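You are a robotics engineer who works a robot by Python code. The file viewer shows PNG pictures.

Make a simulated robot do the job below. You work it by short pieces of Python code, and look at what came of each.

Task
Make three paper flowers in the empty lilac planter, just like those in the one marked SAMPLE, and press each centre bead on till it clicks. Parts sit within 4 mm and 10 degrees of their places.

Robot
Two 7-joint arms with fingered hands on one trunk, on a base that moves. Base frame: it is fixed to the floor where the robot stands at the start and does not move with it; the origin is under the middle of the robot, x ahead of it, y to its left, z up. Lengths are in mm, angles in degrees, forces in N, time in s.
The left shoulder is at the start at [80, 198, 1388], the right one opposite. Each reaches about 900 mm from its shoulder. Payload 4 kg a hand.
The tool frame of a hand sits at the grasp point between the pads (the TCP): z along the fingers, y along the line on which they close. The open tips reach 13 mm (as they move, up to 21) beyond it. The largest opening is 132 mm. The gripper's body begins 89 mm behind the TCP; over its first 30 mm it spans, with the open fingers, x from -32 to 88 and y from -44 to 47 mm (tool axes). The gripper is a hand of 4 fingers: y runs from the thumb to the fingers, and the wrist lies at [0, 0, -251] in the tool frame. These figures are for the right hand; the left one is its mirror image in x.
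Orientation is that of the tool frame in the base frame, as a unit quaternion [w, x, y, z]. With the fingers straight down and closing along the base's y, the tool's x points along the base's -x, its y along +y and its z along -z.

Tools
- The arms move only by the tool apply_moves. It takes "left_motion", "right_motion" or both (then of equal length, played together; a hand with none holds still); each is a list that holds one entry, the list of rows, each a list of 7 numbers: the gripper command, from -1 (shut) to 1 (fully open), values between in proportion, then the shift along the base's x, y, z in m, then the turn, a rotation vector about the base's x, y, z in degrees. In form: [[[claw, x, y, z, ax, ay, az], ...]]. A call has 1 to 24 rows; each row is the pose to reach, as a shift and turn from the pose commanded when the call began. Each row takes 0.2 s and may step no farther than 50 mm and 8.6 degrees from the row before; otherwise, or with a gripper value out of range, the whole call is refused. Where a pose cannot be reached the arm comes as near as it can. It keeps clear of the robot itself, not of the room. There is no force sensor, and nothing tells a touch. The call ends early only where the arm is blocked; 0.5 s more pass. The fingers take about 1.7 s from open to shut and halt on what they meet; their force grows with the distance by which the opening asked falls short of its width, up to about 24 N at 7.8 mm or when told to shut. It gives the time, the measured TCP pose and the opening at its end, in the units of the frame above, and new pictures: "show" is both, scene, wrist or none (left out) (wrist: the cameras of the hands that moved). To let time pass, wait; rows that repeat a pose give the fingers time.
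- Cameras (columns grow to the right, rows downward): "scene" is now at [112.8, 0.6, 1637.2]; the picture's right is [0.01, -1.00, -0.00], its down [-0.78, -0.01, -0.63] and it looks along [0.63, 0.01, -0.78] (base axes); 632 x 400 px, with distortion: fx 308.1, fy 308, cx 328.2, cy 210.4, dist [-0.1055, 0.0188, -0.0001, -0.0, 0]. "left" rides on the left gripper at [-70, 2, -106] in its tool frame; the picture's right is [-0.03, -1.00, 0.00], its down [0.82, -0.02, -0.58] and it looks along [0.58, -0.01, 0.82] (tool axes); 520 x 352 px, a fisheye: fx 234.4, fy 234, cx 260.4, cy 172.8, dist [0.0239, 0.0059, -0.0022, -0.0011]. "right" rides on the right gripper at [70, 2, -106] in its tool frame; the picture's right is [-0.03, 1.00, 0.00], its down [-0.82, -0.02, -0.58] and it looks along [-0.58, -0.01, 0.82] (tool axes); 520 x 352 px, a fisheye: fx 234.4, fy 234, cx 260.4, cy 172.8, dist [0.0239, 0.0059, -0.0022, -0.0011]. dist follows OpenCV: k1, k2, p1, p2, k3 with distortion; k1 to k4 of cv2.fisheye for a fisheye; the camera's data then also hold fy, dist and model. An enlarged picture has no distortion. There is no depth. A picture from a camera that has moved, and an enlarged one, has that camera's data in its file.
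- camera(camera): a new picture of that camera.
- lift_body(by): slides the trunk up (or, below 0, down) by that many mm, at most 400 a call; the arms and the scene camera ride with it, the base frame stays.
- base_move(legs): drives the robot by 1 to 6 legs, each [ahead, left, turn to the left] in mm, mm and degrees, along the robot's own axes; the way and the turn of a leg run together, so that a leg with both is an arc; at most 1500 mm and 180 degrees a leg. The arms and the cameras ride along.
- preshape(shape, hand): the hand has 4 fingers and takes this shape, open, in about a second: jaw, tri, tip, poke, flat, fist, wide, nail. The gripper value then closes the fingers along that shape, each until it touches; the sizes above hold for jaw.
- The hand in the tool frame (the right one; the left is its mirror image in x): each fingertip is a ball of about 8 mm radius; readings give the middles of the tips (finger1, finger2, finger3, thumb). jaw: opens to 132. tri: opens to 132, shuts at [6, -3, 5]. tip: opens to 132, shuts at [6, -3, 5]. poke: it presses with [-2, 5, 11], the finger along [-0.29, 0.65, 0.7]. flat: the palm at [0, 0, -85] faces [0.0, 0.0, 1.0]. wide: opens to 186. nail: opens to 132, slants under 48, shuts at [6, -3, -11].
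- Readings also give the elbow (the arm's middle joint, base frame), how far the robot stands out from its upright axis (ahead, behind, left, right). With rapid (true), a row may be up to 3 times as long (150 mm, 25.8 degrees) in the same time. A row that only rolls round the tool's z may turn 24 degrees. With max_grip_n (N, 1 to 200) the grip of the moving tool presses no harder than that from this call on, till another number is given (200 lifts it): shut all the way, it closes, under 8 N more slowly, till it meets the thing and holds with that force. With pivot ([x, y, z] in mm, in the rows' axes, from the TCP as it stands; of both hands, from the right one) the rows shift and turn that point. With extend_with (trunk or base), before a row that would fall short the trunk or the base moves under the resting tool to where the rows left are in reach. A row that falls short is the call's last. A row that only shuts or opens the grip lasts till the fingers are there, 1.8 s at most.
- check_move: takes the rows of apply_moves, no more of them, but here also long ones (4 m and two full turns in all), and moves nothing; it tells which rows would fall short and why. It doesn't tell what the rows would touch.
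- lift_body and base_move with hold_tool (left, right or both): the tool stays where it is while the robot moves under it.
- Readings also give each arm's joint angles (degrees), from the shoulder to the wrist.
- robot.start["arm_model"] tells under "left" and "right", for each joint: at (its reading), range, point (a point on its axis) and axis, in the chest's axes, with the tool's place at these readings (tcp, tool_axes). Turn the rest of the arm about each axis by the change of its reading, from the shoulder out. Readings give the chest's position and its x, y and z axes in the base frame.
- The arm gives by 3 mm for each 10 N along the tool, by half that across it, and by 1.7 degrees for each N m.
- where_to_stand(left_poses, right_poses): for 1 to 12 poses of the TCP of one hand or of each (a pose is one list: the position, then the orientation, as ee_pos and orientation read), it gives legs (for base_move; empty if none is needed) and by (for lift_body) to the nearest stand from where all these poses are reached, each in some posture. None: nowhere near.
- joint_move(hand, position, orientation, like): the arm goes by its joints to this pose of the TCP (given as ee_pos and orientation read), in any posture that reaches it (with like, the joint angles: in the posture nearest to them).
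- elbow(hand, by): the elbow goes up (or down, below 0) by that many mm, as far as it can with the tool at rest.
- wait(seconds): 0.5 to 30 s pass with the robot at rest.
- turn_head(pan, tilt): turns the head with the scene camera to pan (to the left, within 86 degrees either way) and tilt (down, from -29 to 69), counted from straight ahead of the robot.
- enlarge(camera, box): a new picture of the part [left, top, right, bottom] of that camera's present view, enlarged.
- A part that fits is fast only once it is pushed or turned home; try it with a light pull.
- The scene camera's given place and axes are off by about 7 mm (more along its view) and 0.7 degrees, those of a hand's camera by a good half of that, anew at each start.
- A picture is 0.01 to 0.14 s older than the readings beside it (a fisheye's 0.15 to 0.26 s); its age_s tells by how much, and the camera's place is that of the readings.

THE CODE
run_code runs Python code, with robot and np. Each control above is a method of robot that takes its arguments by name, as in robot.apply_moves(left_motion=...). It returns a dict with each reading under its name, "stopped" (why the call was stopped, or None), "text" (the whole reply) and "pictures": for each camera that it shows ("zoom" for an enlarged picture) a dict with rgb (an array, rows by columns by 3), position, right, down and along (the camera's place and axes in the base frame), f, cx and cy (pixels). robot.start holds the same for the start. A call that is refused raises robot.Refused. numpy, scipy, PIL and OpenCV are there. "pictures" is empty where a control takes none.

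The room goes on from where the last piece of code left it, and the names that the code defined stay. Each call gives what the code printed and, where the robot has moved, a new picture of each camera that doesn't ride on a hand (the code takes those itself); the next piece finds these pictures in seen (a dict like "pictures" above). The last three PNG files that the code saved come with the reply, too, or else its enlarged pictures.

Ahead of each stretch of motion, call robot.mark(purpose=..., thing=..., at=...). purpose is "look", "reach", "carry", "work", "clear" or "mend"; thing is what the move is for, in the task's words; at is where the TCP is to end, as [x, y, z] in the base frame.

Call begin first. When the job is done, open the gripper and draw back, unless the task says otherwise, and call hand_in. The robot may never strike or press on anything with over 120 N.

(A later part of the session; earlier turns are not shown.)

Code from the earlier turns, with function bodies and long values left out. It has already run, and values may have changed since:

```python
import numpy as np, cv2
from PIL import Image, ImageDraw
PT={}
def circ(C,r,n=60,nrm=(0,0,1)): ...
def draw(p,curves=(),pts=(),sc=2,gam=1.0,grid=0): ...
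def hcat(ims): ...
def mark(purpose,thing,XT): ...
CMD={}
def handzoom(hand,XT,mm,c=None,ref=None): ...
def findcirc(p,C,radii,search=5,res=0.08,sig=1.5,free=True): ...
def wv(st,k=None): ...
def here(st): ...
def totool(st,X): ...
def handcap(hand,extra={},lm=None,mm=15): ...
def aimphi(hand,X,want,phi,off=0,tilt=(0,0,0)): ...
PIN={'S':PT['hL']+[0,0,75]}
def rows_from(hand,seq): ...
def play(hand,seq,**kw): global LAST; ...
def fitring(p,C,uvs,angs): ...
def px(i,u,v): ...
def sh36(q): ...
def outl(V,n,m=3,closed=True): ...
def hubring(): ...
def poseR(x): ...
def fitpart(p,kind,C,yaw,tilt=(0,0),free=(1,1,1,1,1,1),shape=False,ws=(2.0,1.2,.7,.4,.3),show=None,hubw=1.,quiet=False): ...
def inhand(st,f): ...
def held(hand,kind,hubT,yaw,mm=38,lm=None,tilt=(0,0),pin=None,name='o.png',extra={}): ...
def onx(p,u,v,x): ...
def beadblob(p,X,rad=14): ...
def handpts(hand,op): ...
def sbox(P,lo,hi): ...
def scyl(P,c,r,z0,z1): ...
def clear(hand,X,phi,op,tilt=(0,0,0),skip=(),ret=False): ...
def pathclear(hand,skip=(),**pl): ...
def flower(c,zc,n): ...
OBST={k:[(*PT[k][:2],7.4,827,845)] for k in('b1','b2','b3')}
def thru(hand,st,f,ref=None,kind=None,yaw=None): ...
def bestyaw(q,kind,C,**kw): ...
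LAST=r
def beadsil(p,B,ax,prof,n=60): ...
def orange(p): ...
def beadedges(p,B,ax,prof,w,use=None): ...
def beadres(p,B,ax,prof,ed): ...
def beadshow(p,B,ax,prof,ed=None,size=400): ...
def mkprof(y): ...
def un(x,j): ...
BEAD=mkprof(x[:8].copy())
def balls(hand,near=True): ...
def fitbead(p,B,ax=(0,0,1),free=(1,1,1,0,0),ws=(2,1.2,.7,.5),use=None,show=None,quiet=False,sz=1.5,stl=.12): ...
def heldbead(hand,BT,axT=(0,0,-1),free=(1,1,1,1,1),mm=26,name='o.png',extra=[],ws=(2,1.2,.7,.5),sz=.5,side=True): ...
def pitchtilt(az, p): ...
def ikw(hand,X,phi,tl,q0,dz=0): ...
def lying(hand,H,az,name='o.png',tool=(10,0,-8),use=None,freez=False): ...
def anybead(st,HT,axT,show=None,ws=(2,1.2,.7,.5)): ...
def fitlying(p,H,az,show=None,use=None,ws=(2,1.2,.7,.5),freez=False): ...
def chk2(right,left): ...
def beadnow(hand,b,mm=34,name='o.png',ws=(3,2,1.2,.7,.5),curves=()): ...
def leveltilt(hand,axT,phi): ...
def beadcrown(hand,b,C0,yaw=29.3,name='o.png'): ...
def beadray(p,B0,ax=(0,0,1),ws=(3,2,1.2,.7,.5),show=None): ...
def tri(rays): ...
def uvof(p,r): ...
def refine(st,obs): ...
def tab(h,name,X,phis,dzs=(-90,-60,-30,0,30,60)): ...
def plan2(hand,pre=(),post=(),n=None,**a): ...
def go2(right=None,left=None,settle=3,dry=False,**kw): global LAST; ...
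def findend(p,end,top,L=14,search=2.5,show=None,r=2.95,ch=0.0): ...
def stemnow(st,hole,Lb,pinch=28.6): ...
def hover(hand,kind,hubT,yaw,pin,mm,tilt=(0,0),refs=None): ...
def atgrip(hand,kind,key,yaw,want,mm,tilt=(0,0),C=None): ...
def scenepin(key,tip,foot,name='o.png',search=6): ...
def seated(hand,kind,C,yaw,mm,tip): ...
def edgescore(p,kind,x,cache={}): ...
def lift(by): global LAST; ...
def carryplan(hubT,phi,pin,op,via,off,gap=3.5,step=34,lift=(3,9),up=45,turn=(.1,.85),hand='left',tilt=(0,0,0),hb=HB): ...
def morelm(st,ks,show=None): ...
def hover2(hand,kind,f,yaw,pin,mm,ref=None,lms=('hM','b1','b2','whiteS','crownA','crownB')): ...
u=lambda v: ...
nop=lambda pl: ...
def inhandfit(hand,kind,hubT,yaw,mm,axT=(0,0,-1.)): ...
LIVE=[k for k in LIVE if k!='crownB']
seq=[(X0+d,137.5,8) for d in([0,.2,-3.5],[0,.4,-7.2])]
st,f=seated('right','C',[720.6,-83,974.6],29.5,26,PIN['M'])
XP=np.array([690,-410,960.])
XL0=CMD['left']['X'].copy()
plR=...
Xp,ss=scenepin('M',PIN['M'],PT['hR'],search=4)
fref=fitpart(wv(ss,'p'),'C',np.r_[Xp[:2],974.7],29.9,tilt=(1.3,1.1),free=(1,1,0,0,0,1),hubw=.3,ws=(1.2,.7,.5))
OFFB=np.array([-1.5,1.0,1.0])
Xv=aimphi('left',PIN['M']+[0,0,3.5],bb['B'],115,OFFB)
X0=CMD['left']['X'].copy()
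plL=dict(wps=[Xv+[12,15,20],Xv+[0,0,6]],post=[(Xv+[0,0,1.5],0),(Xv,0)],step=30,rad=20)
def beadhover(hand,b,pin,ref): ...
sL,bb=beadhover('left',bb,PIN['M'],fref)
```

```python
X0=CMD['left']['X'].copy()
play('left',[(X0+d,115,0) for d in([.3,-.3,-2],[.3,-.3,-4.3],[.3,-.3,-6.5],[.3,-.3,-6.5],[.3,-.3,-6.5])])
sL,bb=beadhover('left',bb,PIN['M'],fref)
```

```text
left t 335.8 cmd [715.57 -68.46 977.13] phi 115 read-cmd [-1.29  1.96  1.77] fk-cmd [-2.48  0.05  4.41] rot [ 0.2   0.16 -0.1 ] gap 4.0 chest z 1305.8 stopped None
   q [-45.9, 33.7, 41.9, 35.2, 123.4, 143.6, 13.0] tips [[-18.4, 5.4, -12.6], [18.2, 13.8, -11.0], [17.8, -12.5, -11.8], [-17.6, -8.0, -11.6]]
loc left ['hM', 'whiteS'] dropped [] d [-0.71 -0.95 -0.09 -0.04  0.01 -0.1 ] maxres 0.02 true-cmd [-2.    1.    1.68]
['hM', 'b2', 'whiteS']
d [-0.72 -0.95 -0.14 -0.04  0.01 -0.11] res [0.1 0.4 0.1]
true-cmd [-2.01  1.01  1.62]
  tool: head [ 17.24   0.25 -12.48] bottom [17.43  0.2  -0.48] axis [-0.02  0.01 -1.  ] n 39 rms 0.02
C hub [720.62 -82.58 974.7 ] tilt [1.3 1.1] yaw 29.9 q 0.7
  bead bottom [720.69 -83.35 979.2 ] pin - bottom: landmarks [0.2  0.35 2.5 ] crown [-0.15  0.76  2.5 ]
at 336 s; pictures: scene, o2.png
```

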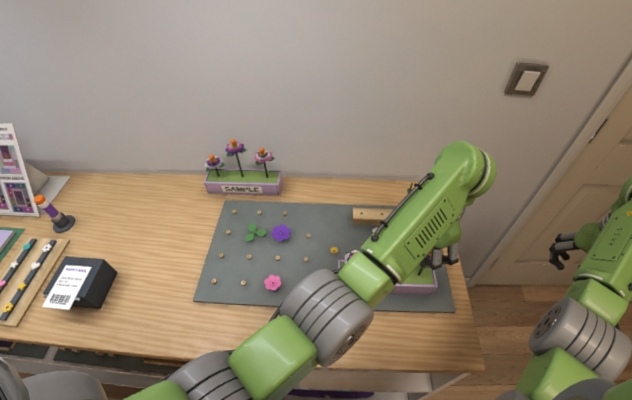

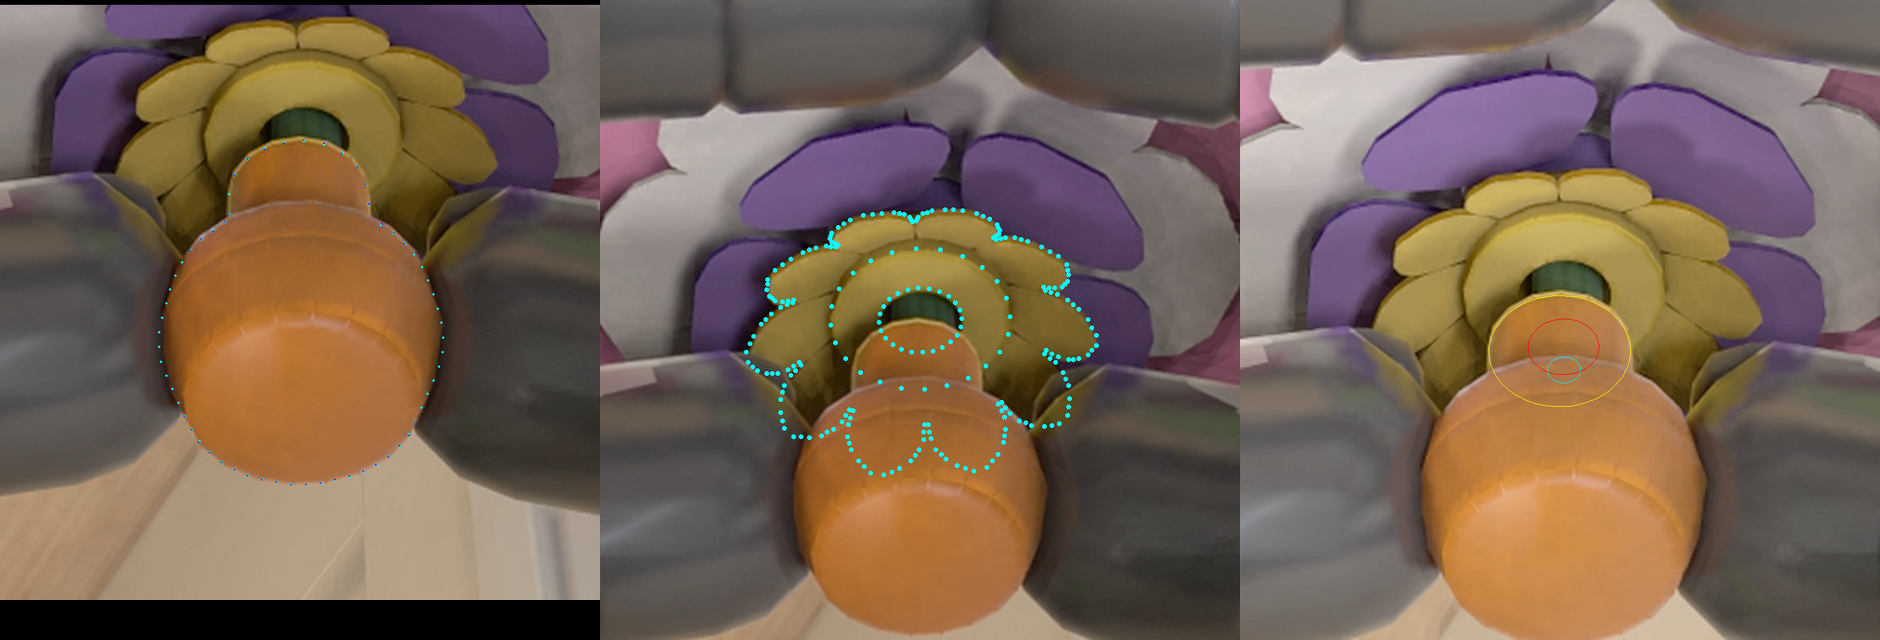

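```python
X0=CMD['left']['X'].copy(); Xn=X0+[-2.3,3.2,-3.8]
seq=[X0+[-.8,1.2,-1.5],X0+[-1.8,2.6,-3.2],Xn+[0,0,-1.5],Xn+[0,0,-4.2],Xn+[0,0,-4.2],Xn+[0,0,-4.2]]
mark('work','centre bead of the medium flower',seq[-1]); play('left',[(x,115,0) for x in seq],max_grip_n=9)
def beadgap(hand,b,yaw,name='o2.png'):
    st=handcap(hand,{'big':(*(b['B']+[0,0,2]),30),'bead':(*(b['H']-2*b['ax']),16),'j':(*(b['B']+[0,0,1]),9)},lm=LIVE); sh=[]
    try: morelm(st,[k for k in('hM','b2','whiteS','crownA') if k in LIVE or k in OBST])
    except Exception as e: print(e)
    P,R=here(st); b=anybead(st,b['H'],b['ax'],sh,ws=(1.5,1,.7,.5)); b['Hw']=P+R@b['H']; b['Bw']=P+R@b['B']
    ax=R@b['ax']; fb=fitpart(wv(st,'big'),'C',b['Bw']-ax*1.0,yaw,tilt=np.degrees([-ax[1],ax[0]]),free=(1,1,0,0,0,0),hubw=.3,show=sh,ws=(1,.7,.4,.3))
    q=wv(st,'big'); d=fb['C']-q['position']; d/=np.linalg.norm(d); X,res=tri([(q['position'],d),(b['Bw'],ax)])
    print('  bead bottom',b['Bw'].round(2),'gap to crown if concentric',round(float((b['Bw']-X)@ax),2),res)
    hcat(sh+[draw(wv(st,'j'),sc=2,gam=.6).resize((640,640),Image.LANCZOS)]).save(name); return st,b
sL,bb=beadgap('left',bb,29.9)
```

```text
left t 337.3 cmd [713.27 -65.26 969.13] phi 115 read-cmd [-0.46  0.2   3.27] fk-cmd [-2.11 -0.24  5.48] rot [-0.16  0.2  -0.1 ] gap 3.5 chest z 1305.8 stopped None
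   q [-45.8, 32.2, 42.0, 36.5, 123.8, 143.1, 13.3] tips [[-18.1, 3.2, -11.5], [17.6, 13.3, -11.4], [18.6, -11.7, -12.0], [-18.4, -7.3, -11.7]]
loc left ['hM', 'whiteS'] dropped [] d [-1.29 -0.27  0.7  -0.01 -0.04 -0.07] maxres 0.03 true-cmd [-1.75 -0.06  3.97]
['hM', 'b2', 'whiteS']
d [-1.31 -0.27  0.74 -0.01 -0.03 -0.08] res [0.1 0.4 0.1]
true-cmd [-1.77 -0.06  4.  ]
  tool: head [ 17.42   0.15 -13.48] bottom [17.32  0.09 -1.48] axis [ 0.01  0.01 -1.  ] n 32 rms 0.02
C hub [718.42 -80.3  973.64] tilt [0.4 0. ] yaw 29.9 q 0.72
  bead bottom [718.7  -81.07 974.64] gap to crown if concentric 2.01 [0.06, 0.06]
at 337 s; pictures: scene, o2.png
```

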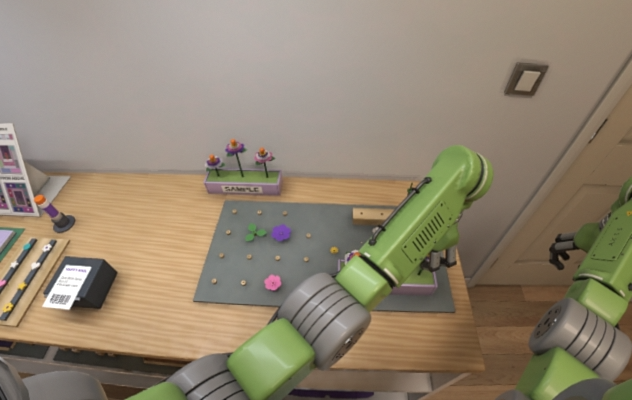

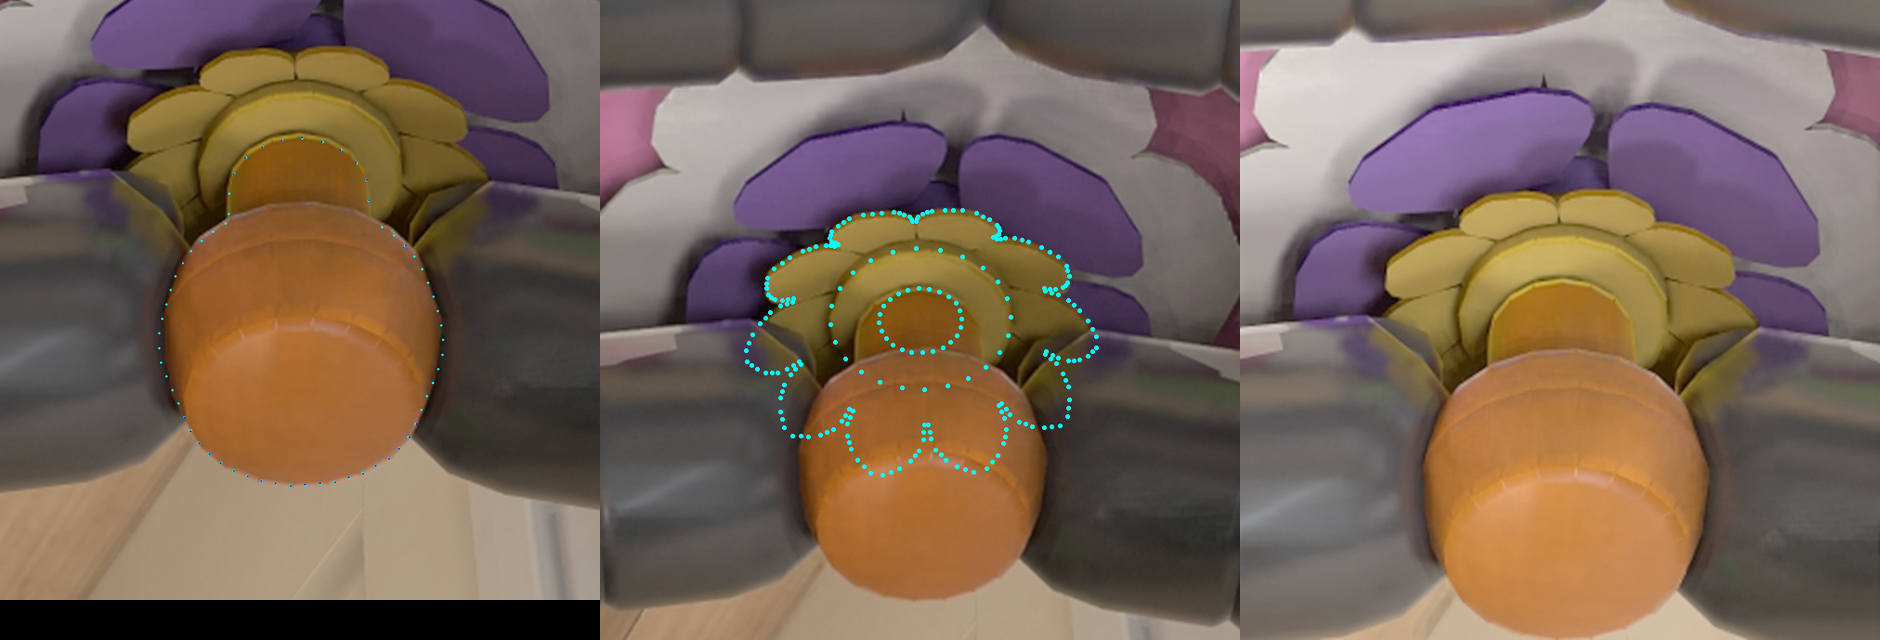

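```python
X0=CMD['left']['X'].copy(); X1=X0+[0,0,5.6]
mark('work','centre bead of the medium flower (light pull)',X1); play('left',[(x,115,0) for x in(X0+[0,0,3],X1,X1,X1)],max_grip_n=6)
sL,bb=beadgap('left',bb,29.9)
```

```text
left t 338.2 cmd [713.27 -65.26 974.73] phi 115 read-cmd [-0.91  0.7   0.97] fk-cmd [-1.88  0.73  2.39] rot [ 0.09  0.21 -0.26] gap 3.4 chest z 1305.7 stopped None
   q [-45.8, 32.3, 42.6, 35.9, 123.1, 143.8, 12.7] tips [[-18.1, 3.2, -11.5], [17.6, 13.3, -11.4], [18.6, -11.7, -12.0], [-18.4, -7.3, -11.7]]
loc left ['hM', 'whiteS'] dropped [] d [-0.43  0.12  0.13 -0.   -0.01 -0.02] maxres 0.01 true-cmd [-1.34  0.82  1.1 ]
['hM', 'b2', 'whiteS']
d [-0.45  0.11  0.04  0.01 -0.02 -0.02] res [0.1 0.5 0.2]
true-cmd [-1.37  0.81  1.01]
  tool: head [ 16.6    0.19 -13.13] bottom [16.91  0.18 -1.14] axis [-0.03  0.   -1.  ] n 33 rms 0.02
C hub [718.57 -79.37 975.84] tilt [-1.2 -0.5] yaw 29.9 q 0.73
  bead bottom [718.83 -79.88 976.84] gap to crown if concentric 1.78 [0.01, 0.01]
at 338 s; pictures: scene, o2.png
```

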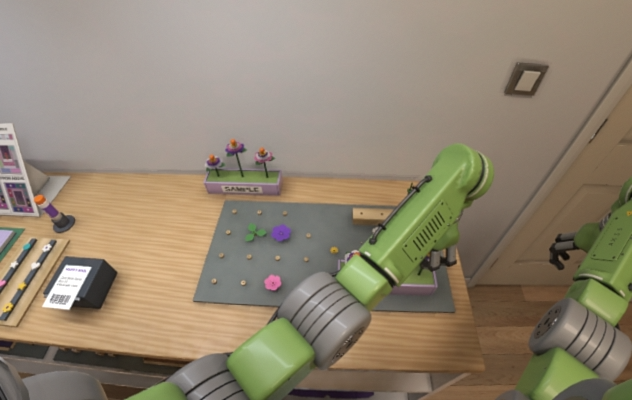

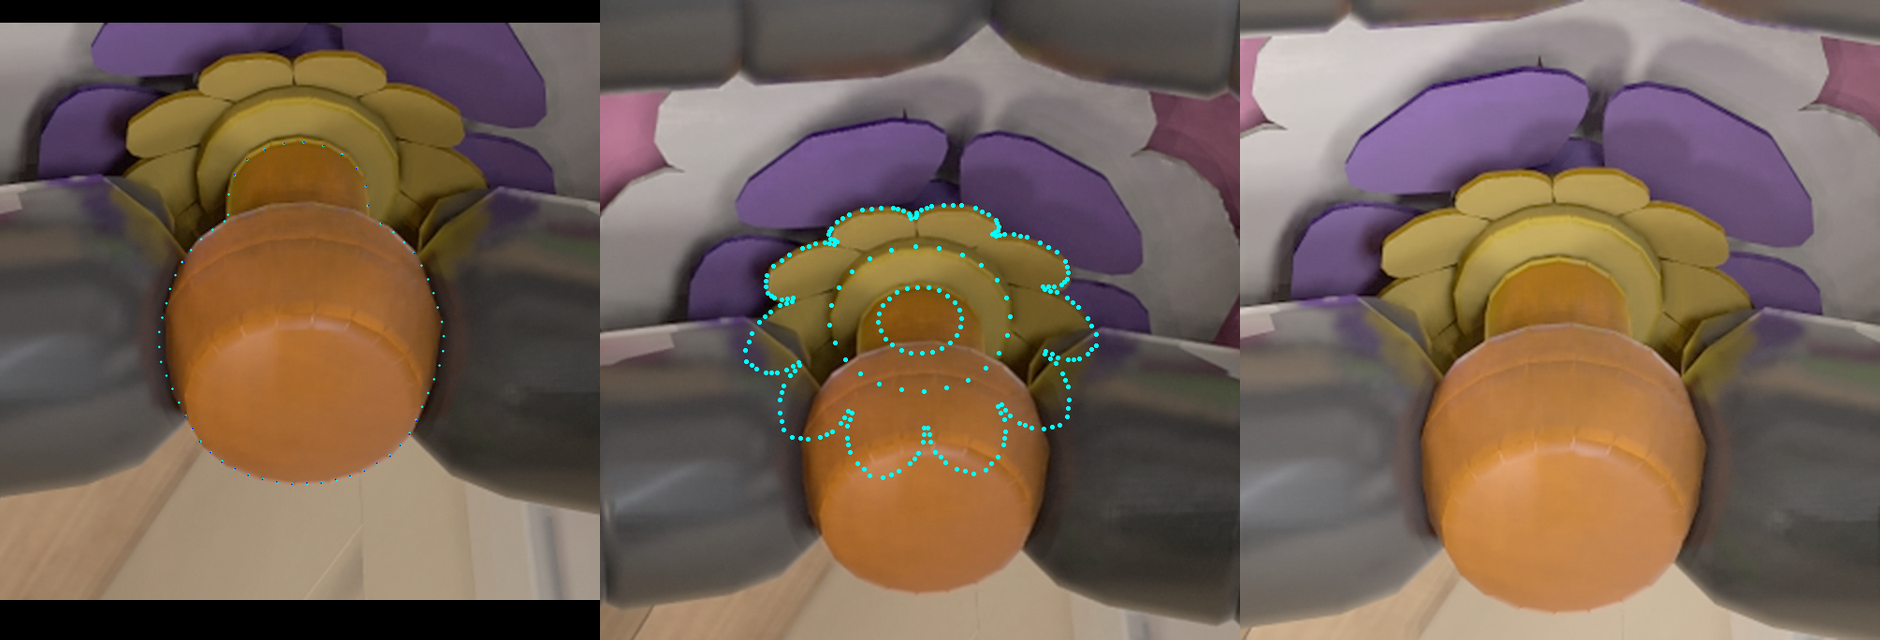

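```python
X0=CMD['left']['X'].copy(); Xn=X0+[-.3,0,-1.9]; Xu=np.r_[Xn[:2],992.0]
mark('reach','centre bead of the medium flower',Xu)
play('left',[(Xn,115,0),(Xn,115,0),(Xn,115,27),(Xn+[0,0,5],115,27),(Xn+[0,0,13],115,27),(Xu,115,20),(Xu,115,0)],max_grip_n=8)
def overbead(hand,H0):
    st=handcap(hand,{'big':(18,0,8,30)},lm=LIVE)
    try: morelm(st,[k for k in('hM','b2','whiteS','crownA') if k in LIVE or k in OBST])
    except Exception as e: print(e)
    P,R=here(st); st['z']['bead']=handzoom(hand,np.array(H0)-[0,0,2],20); sh=[]
    b=anybead(st,R.T@(np.array(H0)-P),R.T@[0,0,1.],sh,ws=(4,3,2,1.2,.7,.5)); b['Hw']=P+R@b['H']; print('head',b['Hw'].round(2),np.degrees((R@b['ax'])[:2]).round(1))
    hcat([draw(wv(st,'big'),sc=2,gam=.6).resize((900,900))]+sh).save('o2.png'); return st,b
sL,bb=overbead('left',[718.5,-80,987.4])
```

```text
left t 341.9 cmd [712.97 -65.26 992.  ] phi 115 read-cmd [-2.13  1.61  0.4 ] fk-cmd [-2.22  1.25  1.79] rot [ 0.09  0.21 -0.1 ] gap 0.0 chest z 1305.8 stopped None
   q [-45.8, 32.6, 45.4, 34.1, 120.9, 146.6, 10.5] tips [[-18.1, 4.4, -10.7], [17.9, 6.6, -10.2], [17.7, -6.3, -10.2], [-17.8, -6.7, -10.0]]
loc left ['hM', 'whiteS'] dropped [] d [ 0.07 -0.54  0.2  -0.03 -0.02 -0.1 ] maxres 0.02 true-cmd [-2.06  1.07  0.6 ]
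['hM', 'b2', 'whiteS']
d [ 0.05 -0.54  0.13 -0.03 -0.02 -0.11] res [0.1 0.5 0.2]
true-cmd [-2.08  1.07  0.53]
  tool: head [14.21  0.67  5.8 ] bottom [22.95  0.82 14.02] axis [-0.73 -0.01 -0.69] n 10 rms 0.13
head [716.23 -77.36 986.71] [-16.8  38.2]
at 342 s; pictures: scene, o2.png
```

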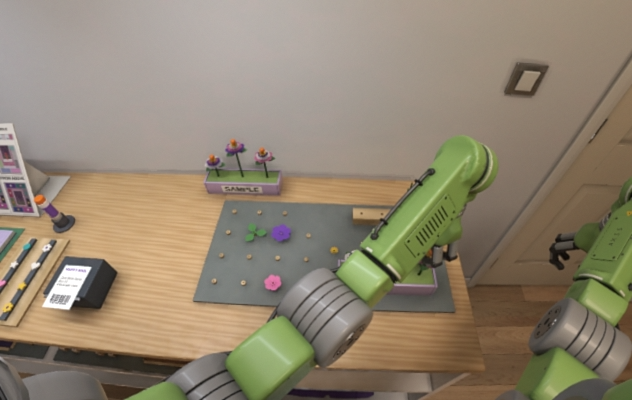

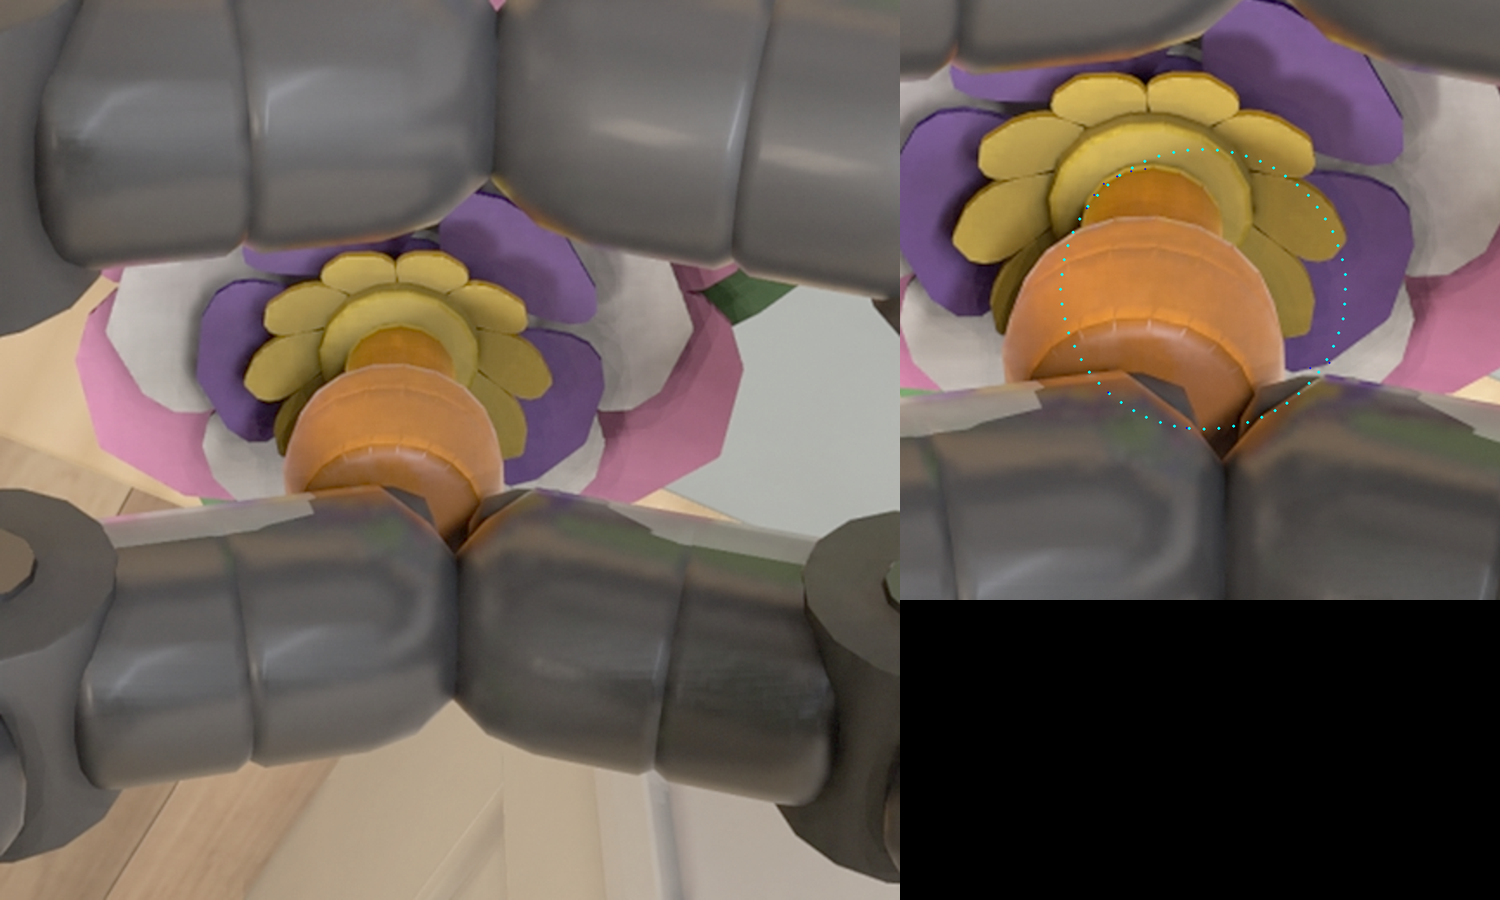

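```python
def findhead(st,hole,zH):
    q=wv(st,'bead'); P,R=here(st); best=None; o=orange(q)
    for dx in np.arange(-7,7.1,1):
        for dy in np.arange(-7,7.1,1):
            if np.hypot(dx,dy)>8: continue
            ax=np.array([dx,dy,zH-862.]); ax/=np.linalg.norm(ax); B=np.array([hole[0]+dx,hole[1]+dy,zH])-12*ax
            ed=beadedges(q,B,ax,BEAD,.8); sc=len(ed[0])
            if best is None or sc>best[0]: best=(sc,B,ax)
    sh=[]; b=anybead(st,R.T@(best[1]+12*best[2]-P),R.T@best[2],sh,ws=(.8,.6,.5)); b['Hw']=P+R@b['H']; d=b['Hw']-q['position']; b['Hz']=q['position']+d*(zH-q['position'][2])/d[2]
    print('head',b['Hw'].round(2),'at known z',b['Hz'].round(2),np.degrees((R@b['ax'])[:2]).round(1)); sh[0].save('o2.png'); return b
bb=findhead(sL,PT['hR'],987.4)
```

```text
tool: head [19.04  3.7   6.65] bottom [19.13  3.24 18.64] axis [-0.01  0.04 -1.  ] n 20 rms 0.03
head [715.51 -83.02 985.87] at known z [715.   -81.97 987.4 ] [-2.  -0.6]
at 342 s; pictures: o2.png
```

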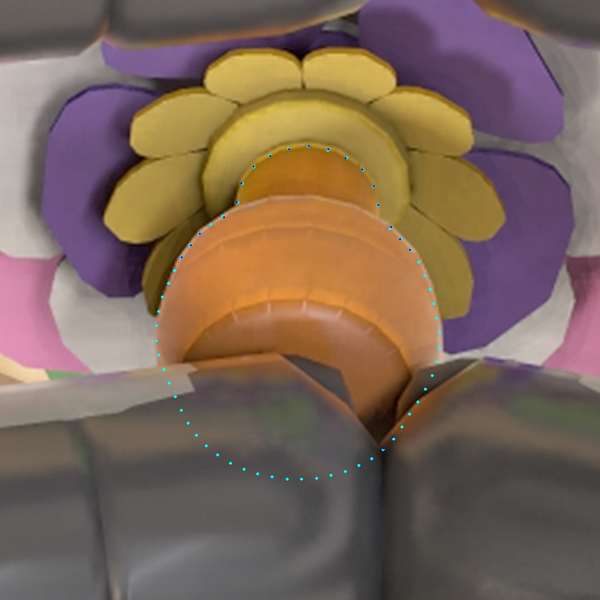

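```python
X0=CMD['left']['X'].copy(); A=X0+[-3.3,-1.5,0]; sft=np.array([3.4,2.3,0])
seq=[A+[0,0,-1.2],A+[0,0,-3.4],A+[0,0,-4.8],A+sft*.6+[0,0,-5.5],A+sft+[0,0,-6.2],A+sft+[0,0,-9],A+sft+[0,0,-11.5],A+sft+[0,0,-11.5],A+sft+[0,0,-11.5]]
mark('work','centre bead of the medium flower',seq[-1]); play('left',[(x,115,0) for x in seq],max_grip_n=10)
def onbead(hand,hole,zH):
    st=handcap(hand,{'big':(18,0,4,30)},lm=LIVE)
    try: morelm(st,[k for k in('hM','b2','whiteS','crownA') if k in LIVE or k in OBST])
    except Exception as e: print(e)
    st['z']['bead']=handzoom(hand,np.r_[hole[:2],zH-4],20); b=findhead(st,hole,zH); return st,b
sL,bb=onbead('left',PT['hR'],987.4)
```

```text
left t 344.0 cmd [713.07 -64.46 980.5 ] phi 115 read-cmd [-0.   -1.46  9.1 ] fk-cmd [-1.71 -1.46  9.21] rot [-0.55 -0.38 -0.19] gap 0.0 chest z 1305.1 stopped None
   q [-45.7, 32.4, 44.2, 35.6, 122.2, 145.3, 11.5] tips [[-18.2, 3.8, -9.9], [18.7, 5.3, -12.7], [18.0, -6.0, -11.6], [-17.8, -6.7, -10.0]]
loc left ['hM', 'whiteS'] dropped [] d [-1.59  0.43 -0.51 -0.03  0.05 -0.08] maxres 0.02 true-cmd [-1.59 -1.03  8.59]
['hM', 'b2', 'whiteS']
d [-1.6   0.44 -0.59 -0.03  0.05 -0.09] res [0.1 0.3 0. ]
true-cmd [-1.6  -1.02  8.51]
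  tool: head [17.65  0.34  1.82] bottom [17.45  0.24 13.82] axis [ 0.02  0.01 -1.  ] n 18 rms 0.03
head [718.56 -81.66 987.33] at known z [718.53 -81.61 987.4 ] [-0.3 -0.6]
at 344 s; pictures: scene, o2.png
```

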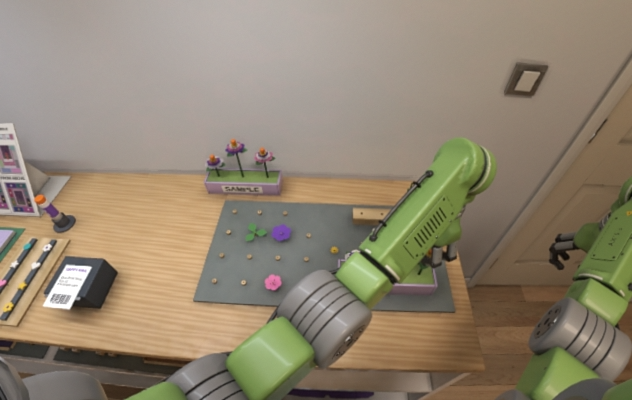

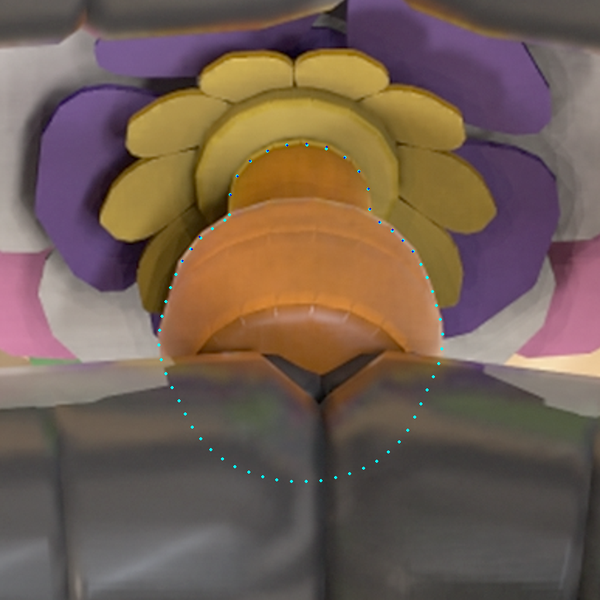

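```python
OBST['flM']=flower((718.3,-80),952,6); qL=LAST['left_joint angles']; qR=LAST['right_joint angles']
sv=dict(OBST); 
print('leafA'); 
for ph,y in((59.4,10),(119.4,-10),(-0.6,-10),(179.4,10)):
    X=aimphi('left',PT['leafA'],(0,y,-5.5),ph); print(ph,X.round(1),clear('left',X,ph,29,skip=['leafA'],ret=True)[:2],ikw('left',X,ph,(0,0,0),qL,0))
OBST['flT']=flower((719,0),982,3); OBST.pop('stemL')
print('whiteS')
for h,sg,q in(('left',-1,qL),('right',1,qR)):
  for x in(18*sg,-18*sg):
    res=[]
    for k in range(-8,24):
        ph=65.9+18*k
        if not((-60<ph<300) if h=='left' else (70<ph<410)): continue
        X=aimphi(h,PT['whiteS'],(x,0,-2),ph); c=clear(h,X,ph,36,skip=['whiteS'],ret=True)[0]
        if c[0]>2: res.append((round(ph,1),'tip+gap' if k%2 else 'flat',c[0],c[1],round(ikw(h,X,ph,(0,0,0),q,0)[1],1),round(ikw(h,X,ph,(0,0,0),q,-25)[1],1)))
    print(h,x,res)
OBST.clear(); OBST.update(sv)
```

```text
leafA
59.4 [866.4 355.2 834.3] [(12.5, 'purpL', 'finger'), (17.9, 'peg11', 'finger')] ([2, 35, 21, 27, 149, 100, -64], 0.0)
119.4 [849.1 355.4 834.3] [(12.5, 'purpL', 'finger'), (18.3, 'peg4', 'finger')] ([2, 28, 24, 35, 147, 105, -7], 0.0)
-0.6 [857.9 370.3 834.3] [(14.0, 'purpL', 'finger'), (21.1, 'peg6', 'finger')] ([3, 31, 29, 23, 150, 99, -125], 0.0)
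179.4 [857.9 370.3 834.3] [(14.0, 'purpL', 'finger'), (21.1, 'peg6', 'finger')] ([3, 33, 18, 36, 147, 104, 52], 0.0)
whiteS
left -18 [(11.9, 'tip+gap', 5.4, 'b2', 36.8, 28.8)]
left 18 [(191.9, 'tip+gap', 5.4, 'b2', 36.8, 28.9)]
right 18 [(371.9, 'tip+gap', 5.4, 'b2', 153.6, 140.7)]
right -18 [(191.9, 'tip+gap', 5.4, 'b2', 0.0, 0.0)]
at 344 s; pictures: none, as the robot has not moved
```

```python
sv=dict(OBST); OBST['flT']=flower((719,0),982,3); OBST.pop('stemL')
for k in('leafA','purpL','pinkM'): OBST.pop(k)
def scan(key,want,op,phis,hands=('left','right'),skip=(),cmin=4,dzs=(-70,-40,-10)):
  for h,sg,q in(('left',-1,qL),('right',1,qR)):
    if h not in hands: continue
    for x in(18*sg,-18*sg):
      res=[]
      for ph in phis:
        if not((-60<=ph<=300) if h=='left' else (60<=ph<=300)): continue
        X=aimphi(h,PT[key],(x,0,want),ph); c=clear(h,X,ph,op,skip=[key,*skip],ret=True)[0]
        if c[0]>cmin: res.append((round(ph,1),c[0],c[1],[round(ikw(h,X,ph,(0,0,0),q,d)[1]) for d in dzs]))
      print(key,h,'near' if x*sg>0 else 'far'); [print('    ',r) for r in res]
scan('b2',1,22,range(-60,301,10))
scan('whiteS',-2,35,[65.9+18*k for k in range(-7,14)],skip=['b2'])
scan('crownA',-2.4,26,[28+36*k for k in range(-2,8)],skip=['b2'],cmin=8)
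OBST.clear(); OBST.update(sv)
```

```text
b2 left near
     (30, 5.9, 'flT', [2, 10, 20])
     (40, 7.9, 'flT', [4, 13, 22])
     (50, 10.3, 'whiteS', [7, 15, 24])
     (60, 7.0, 'whiteS', [9, 17, 26])
b2 left far
     (240, 6.7, 'flM', [9, 17, 26])
b2 right near
     (60, 7.0, 'whiteS', [0, 0, 13])
b2 right far
     (240, 6.7, 'flM', [0, 0, 0])
whiteS left near
     (-6.1, 13.6, 'rack', [14, 22, 31])
     (11.9, 8.6, 'rack', [16, 24, 34])
whiteS left far
     (173.9, 12.6, 'flT', [14, 22, 31])
     (191.9, 8.6, 'rack', [16, 24, 34])
whiteS right near
whiteS right far
     (173.9, 12.6, 'flT', [0, 0, 0])
     (191.9, 8.6, 'rack', [0, 0, 0])
crownA left near
     (28, 10.9, 'planter', [0, 0, 0])
     (172, 9.0, 'flS', [0, 0, 0])
crownA left far
     (-8, 26.5, 'peg2', [0, 0, 0])
     (28, 27.6, 'peg2', [0, 0, 0])
     (64, 15.7, 'peg1', [0, 0, 0])
crownA right near
     (172, 9.0, 'flS', [0, 0, 0])
crownA right far
     (64, 15.7, 'peg1', [32, 50, 68])
at 344 s; pictures: none, as the robot has not moved
```

```python
sv=dict(OBST); OBST['flT']=flower((719,0),982,3); OBST.pop('stemL')
for k in('leafA','purpL','pinkM'): OBST.pop(k)
def lean(az,deg): return deg*np.array([-np.sin(np.radians(az)),np.cos(np.radians(az)),0])   # wrist toward az
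for dz in(-55,-35,-15):
    print('== chest',1360+dz)
    print('stem',[ikw('right',np.array([719,-18,z]),90,(0,0,0),qR,dz) for z in(990,1003)])
    for ph in(40,50):
      for az,dg in((150,3),(150,5),(100,5),(100,8)):
        tl=lean(az,dg); X=aimphi('left',PT['b2']+[0,0,12],(-18,0,-11),ph,0,tl); print('  b2',ph,az,dg,round(ikw('left',X,ph,tl,qL,dz)[1],1),clear('left',X,ph,22,tl,skip=['b2'],ret=True)[:2])
    for ph in(143.4,179.4,215.4):
      print('  place R',ph,[(dg,ikw('right',aimphi('right',[719,0,1020],(-18,0,-1),ph,0,lean(190,dg)),ph,lean(190,dg),qR,dz)) for dg in(0,4)])
OBST.clear(); OBST.update(sv)
```

```text
== chest 1305
stem [([-6, -20, 93, 45, 107, 162, 114], 0.0), ([-6, -19, 93, 45, 107, 162, 114], 9.0)]
  b2 40 150 3 0.0 [(3.5, 'flT', 'body'), (11.3, 'planter', 'finger')]
  b2 40 150 5 0.0 [(5.9, 'flT', 'body'), (10.3, 'planter', 'finger')]
  b2 40 100 5 0.0 [(5.2, 'flT', 'body'), (12.4, 'planter', 'finger')]
  b2 40 100 8 0.0 [(4.1, 'flT', 'body'), (12.1, 'planter', 'finger')]
  b2 50 150 3 1.5 [(7.1, 'flT', 'body'), (9.0, 'planter', 'finger')]
  b2 50 150 5 0.0 [(5.5, 'flT', 'body'), (8.0, 'planter', 'finger')]
  b2 50 100 5 0.0 [(7.7, 'flT', 'body'), (10.1, 'planter', 'finger')]
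  b2 50 100 8 0.0 [(5.4, 'flT', 'body'), (9.8, 'planter', 'finger')]
  place R 143.4 [(0, ([-10, -21, 93, 48, 107, 162, 65], 25.3)), (4, ([-10, -25, 93, 55, 107, 162, 65], 13.2))]
  place R 179.4 [(0, ([-9, -23, 93, 51, 107, 162, 28], 27.7)), (4, ([-9, -27, 93, 57, 107, 162, 28], 14.9))]
  place R 215.4 [(0, ([-7, -23, 93, 50, 107, 162, -10], 27.0)), (4, ([-7, -27, 93, 57, 108, 162, -10], 14.5))]
== chest 1325
stem [([-6, -19, 85, 51, 107, 162, 114], 0.0), ([-6, -20, 90, 47, 107, 162, 114], 0.0)]
  b2 40 150 3 5.1 [(3.5, 'flT', 'body'), (11.3, 'planter', 'finger')]
  b2 40 150 5 0.0 [(5.9, 'flT', 'body'), (10.3, 'planter', 'finger')]
  b2 40 100 5 3.6 [(5.2, 'flT', 'body'), (12.4, 'planter', 'finger')]
  b2 40 100 8 0.0 [(4.1, 'flT', 'body'), (12.1, 'planter', 'finger')]
  b2 50 150 3 7.3 [(7.1, 'flT', 'body'), (9.0, 'planter', 'finger')]
  b2 50 150 5 1.4 [(5.5, 'flT', 'body'), (8.0, 'planter', 'finger')]
  b2 50 100 5 5.7 [(7.7, 'flT', 'body'), (10.1, 'planter', 'finger')]
  b2 50 100 8 0.0 [(5.4, 'flT', 'body'), (9.8, 'planter', 'finger')]
  place R 143.4 [(0, ([-10, -22, 93, 48, 107, 162, 65], 10.7)), (4, ([-10, -26, 92, 55, 107, 162, 65], 0.0))]
  place R 179.4 [(0, ([-9, -24, 93, 50, 107, 162, 28], 13.0)), (4, ([-9, -28, 93, 56, 107, 162, 28], 0.4))]
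  place R 215.4 [(0, ([-7, -24, 93, 50, 107, 162, -10], 12.3)), (4, ([-7, -27, 93, 56, 108, 162, -10], 0.0))]
== chest 1345
stem [([-6, -17, 77, 58, 107, 162, 114], 0.0), ([-6, -18, 83, 53, 107, 162, 114], 0.0)]
  b2 40 150 3 11.4 [(3.5, 'flT', 'body'), (11.3, 'planter', 'finger')]
  b2 40 150 5 5.6 [(5.9, 'flT', 'body'), (10.3, 'planter', 'finger')]
  b2 40 100 5 9.9 [(5.2, 'flT', 'body'), (12.4, 'planter', 'finger')]
  b2 40 100 8 5.2 [(4.1, 'flT', 'body'), (12.1, 'planter', 'finger')]
  b2 50 150 3 13.6 [(7.1, 'flT', 'body'), (9.0, 'planter', 'finger')]
  b2 50 150 5 7.8 [(5.5, 'flT', 'body'), (8.0, 'planter', 'finger')]
  b2 50 100 5 12.0 [(7.7, 'flT', 'body'), (10.1, 'planter', 'finger')]
  b2 50 100 8 7.3 [(5.4, 'flT', 'body'), (9.8, 'planter', 'finger')]
  place R 143.4 [(0, ([-10, -23, 91, 50, 107, 162, 65], 0.0)), (4, ([-10, -24, 84, 61, 107, 162, 65], 0.0))]
  place R 179.4 [(0, ([-9, -25, 93, 49, 109, 160, 29], 0.0)), (4, ([-9, -29, 91, 57, 114, 155, 35], 0.0))]
  place R 215.4 [(0, ([-7, -25, 93, 49, 109, 160, -8], 0.0)), (4, ([-7, -29, 93, 55, 117, 152, 0], 0.0))]
at 344 s; pictures: none, as the robot has not moved
```

```python
X0=CMD['left']['X'].copy()
mark('clear','centre bead of the medium flower',X0+[0,0,40])
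play('left',[(X0+[0,0,d],115,0) for d in(3.5,6.5,8.3,10,14)])
r=lift(25)
sL=handcap('left',{'big':(18,0,30,40)},lm=LIVE); morelm(sL,['hM','b2','whiteS','crownA']); sL['z']['bead']=handzoom('left',np.r_[PT['hR'][:2],985],20); bb=findhead(sL,PT['hR'],987.4)
draw(wv(sL,'big'),sc=2,gam=.7).save('o.png')
```

```text
left t 345.3 cmd [713.07 -64.46 994.5 ] phi 115 read-cmd [-0.58  0.14  1.5 ] fk-cmd [-2.12  3.22  1.74] rot [ 0.1  -0.05 -0.1 ] gap 0.0 chest z 1305.6 stopped None
   q [-45.7, 32.7, 45.8, 33.8, 120.4, 147.3, 10.0] tips [[-18.2, 3.8, -9.9], [18.0, 5.2, -10.8], [17.9, -4.2, -11.7], [-17.8, -6.7, -10.0]]
chest moved [ 0.4 -2.1 19.7]
right tool moved [ 0.4 -0.9 24. ]
right t 346.3 cmd [ 690. -410.  985.] phi 135 read-cmd [ 0.67 -3.68 -1.9 ] fk-cmd [ 0.87 -3.52 -0.39] rot [ 0.22 -0.06  0.12] gap 23.6 chest z 1325.3 stopped None
   q [44.4, 12.4, 66.8, 31.2, 124.0, 142.8, 35.5] tips [[18.2, 20.0, -10.7], [-17.4, 19.8, -10.5], [-18.8, -20.5, -11.0], [18.7, -20.6, -10.6]]
left tool moved [ 0.8  0.1 25.3]
left t 346.3 cmd [ 713.07  -64.46 1019.5 ] phi 115 read-cmd [0.22 0.27 1.8 ] fk-cmd [-1.1   1.16  1.03] rot [ 0.09  0.21 -0.26] gap 0.0 chest z 1325.3 stopped None
   q [-45.7, 32.3, 50.4, 28.2, 122.8, 144.3, 12.3] tips [[-18.2, 3.8, -9.9], [18.0, 5.2, -10.8], [17.9, -4.2, -11.7], [-17.8, -6.7, -10.0]]
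loc left ['hM', 'whiteS'] dropped [] d [-1.99  0.98 -0.08  0.01  0.03 -0.01] maxres 0.01 true-cmd [-1.77  1.26  1.72]
['hM', 'b2', 'whiteS']
d [-2.    0.97 -0.11  0.02  0.03 -0.02] res [0.1 0.4 0.1]
true-cmd [-1.78  1.25  1.69]
  tool: head [23.66  1.36 33.65] bottom [17.87 -1.44 43.78] axis [ 0.48  0.23 -0.84] n 18 rms 0.09
head [719.87 -85.21 987.48] at known z [719.89 -85.25 987.4 ] [ -0.4 -30.8]
at 346 s; pictures: scene, o2.png, o.png
```

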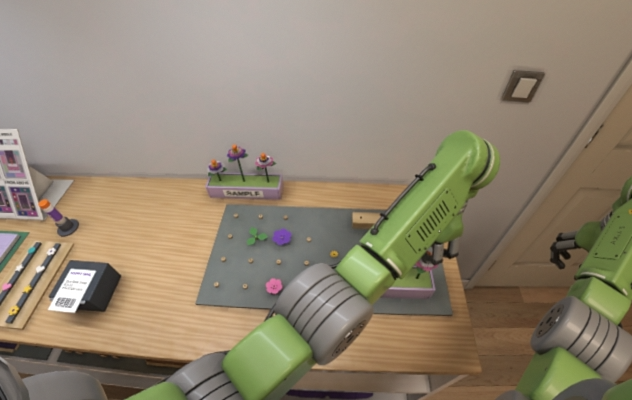

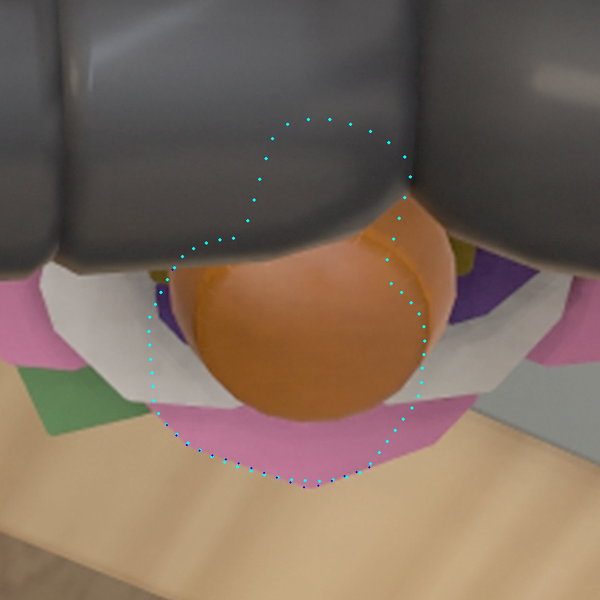

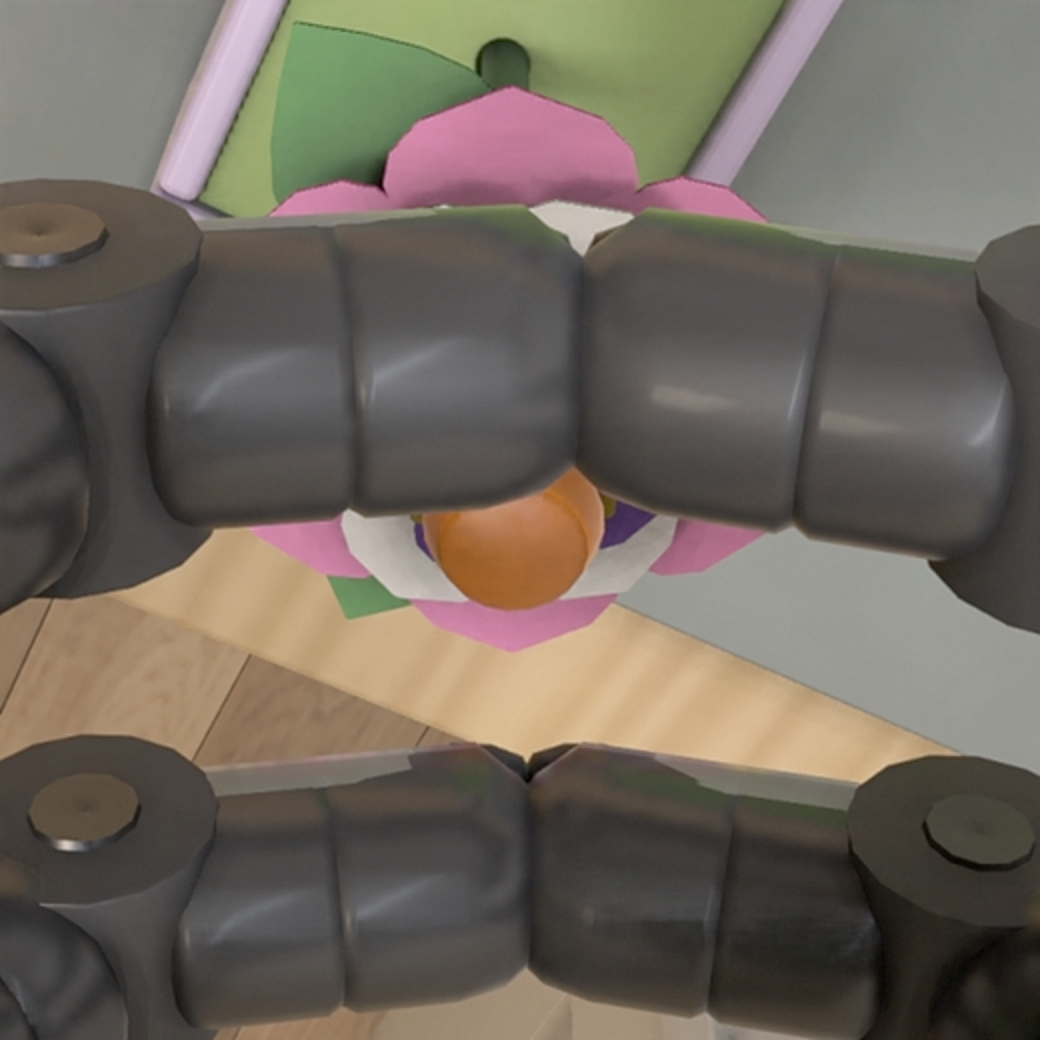

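```python
XLg=aimphi('left',PT['leafA'],(0,-10,-5.0),119.4,np.array([-1.7,0.6,2.0]))
XRg=aimphi('right',PT['colL']-[0,0,17],(18,0,-11),90,np.array([0.6,-1.6,-1.2]))
X0=CMD['left']['X'].copy()
plL=dict(wps=[np.array([760,120,1012.]),XLg+[-8,-30,80],XLg+[0,0,36],XLg+[0,0,6]],post=[(XLg+[0,0,1.5],29),(XLg,29)],phi=119.4,op=29,step=46,rad=30,opspan=(.1,.5))
plR=dict(wps=[np.array([850,-260,950.]),XRg+[0,-70,2],XRg+[0,-6,0]],post=[(XRg+[0,-1.5,0],24),(XRg,22),(XRg,16)],phi=90,op=24,step=46,rad=40,turn=(0,.8))
pathclear('left',skip=['leafA'],**nop(plL)); pathclear('right',**nop(plR)); go2(left=plL,right=plR,dry=True)
mark('reach','tall stem (right hand) and leaves (left hand)',XRg); go2(left=plL,right=plR,settle=3)
sL,fL=atgrip('left','F','leafA',29.4,(0,-10,-5),46); Image.open('o2.png').save('o3.png')
sR=handcap('right',{'big':(18,0,-25,45),'tip':(18,0,-54,10),'col':(18,0,-28,12)},lm=LIVE); morelm(sR,['hM','b2','whiteS','crownA'])
fcol=findcirc(wv(sR,'col'),PT['colL'],[6.9],search=3); print('collar',fcol['X'],fcol['r'],fcol['q'],'in tool',totool(sR,fcol['X']),'known',totool(sR,PT['colL']))
hcat([draw(wv(sR,'big'),[circ(fcol['X'],6.9)],sc=2,gam=.7).resize((900,900)),fcol['im']]).save('o2.png')
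```

```text
13 rows; [(13.6, 'purpL', 'finger', [851.0, 355.0, 839.0]), (22.7, 'peg4', 'finger', [851.0, 355.0, 839.0]), (31.2, 'flM', 'finger', [716.0, -53.0, 1019.0]), (33.0, 'peg11', 'finger', [851.0, 355.0, 839.0])]
11 rows; [(4.2, 'stemL', 'finger', [922.0, -89.0, 935.0]), (81.5, 'rack', 'finger', [922.0, -89.0, 935.0]), (103.5, 'flM', 'finger', [922.0, -101.0, 936.0]), (122.4, 'whiteS', 'finger', [922.0, -89.0, 935.0])]
15 rows every row is in reach
left 
right t 350.9 cmd [921.56 -83.49 935.28] phi 90 read-cmd [-0.51 -3.19 -1.08] fk-cmd [-0.82 -2.83  0.14] rot [-0.09  0.07  0.36] gap 15.1 chest z 1324.4 stopped None
   q [3.3, 48.6, 15.0, 36.4, 136.6, 124.2, 134.2] tips [[18.1, 16.1, -10.8], [-17.5, 16.8, -11.3], [-17.8, -15.4, -11.1], [19.3, -16.6, -9.9]]
left t 350.9 cmd [850.76 354.81 832.79] phi 119.4 read-cmd [-1.45  0.86  2.11] fk-cmd [-2.86  1.37  1.86] rot [-0.11  0.04  0.14] gap 27.2 chest z 1324.4 stopped None
   q [1.6, 22.6, 37.8, 30.7, 144.2, 110.9, -9.2] tips [[-18.1, 22.2, -11.5], [18.7, 23.8, -11.2], [18.0, -22.3, -10.9], [-18.1, -21.7, -10.8]]
loc left ['pinkM', 'purpL'] dropped [] d [-0.59  0.67  0.08 -0.    0.04  0.  ] maxres 0.01 true-cmd [-2.03  1.53  2.18]
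F hub [857.6  360.24 839.9 ] tilt [ 0.1 -0.2] yaw 29.5 q 0.92
  in tool [ 0.98 -9.64 -4.94] tilt 0.3 [-0.    0.01 -1.  ]
loc right ['whiteS'] dropped [] d [ 0.68 -0.03 -0.09 -0.   -0.01 -0.01] maxres 0.0 true-cmd [ 0.16 -3.22 -1.17]
['b2', 'whiteS']
d [ 0.73 -0.03 -0.12  0.01 -0.02  0.03] res [0.3 0.1]
true-cmd [ 0.22 -3.22 -1.2 ]
collar [922.17 -66.53 962.08] [6.9] 0.6666666666666666 in tool [ 20.15   0.48 -28.02] known [ 19.59   0.46 -28.02]
at 351 s; pictures: scene, o3.png, o2.png
```

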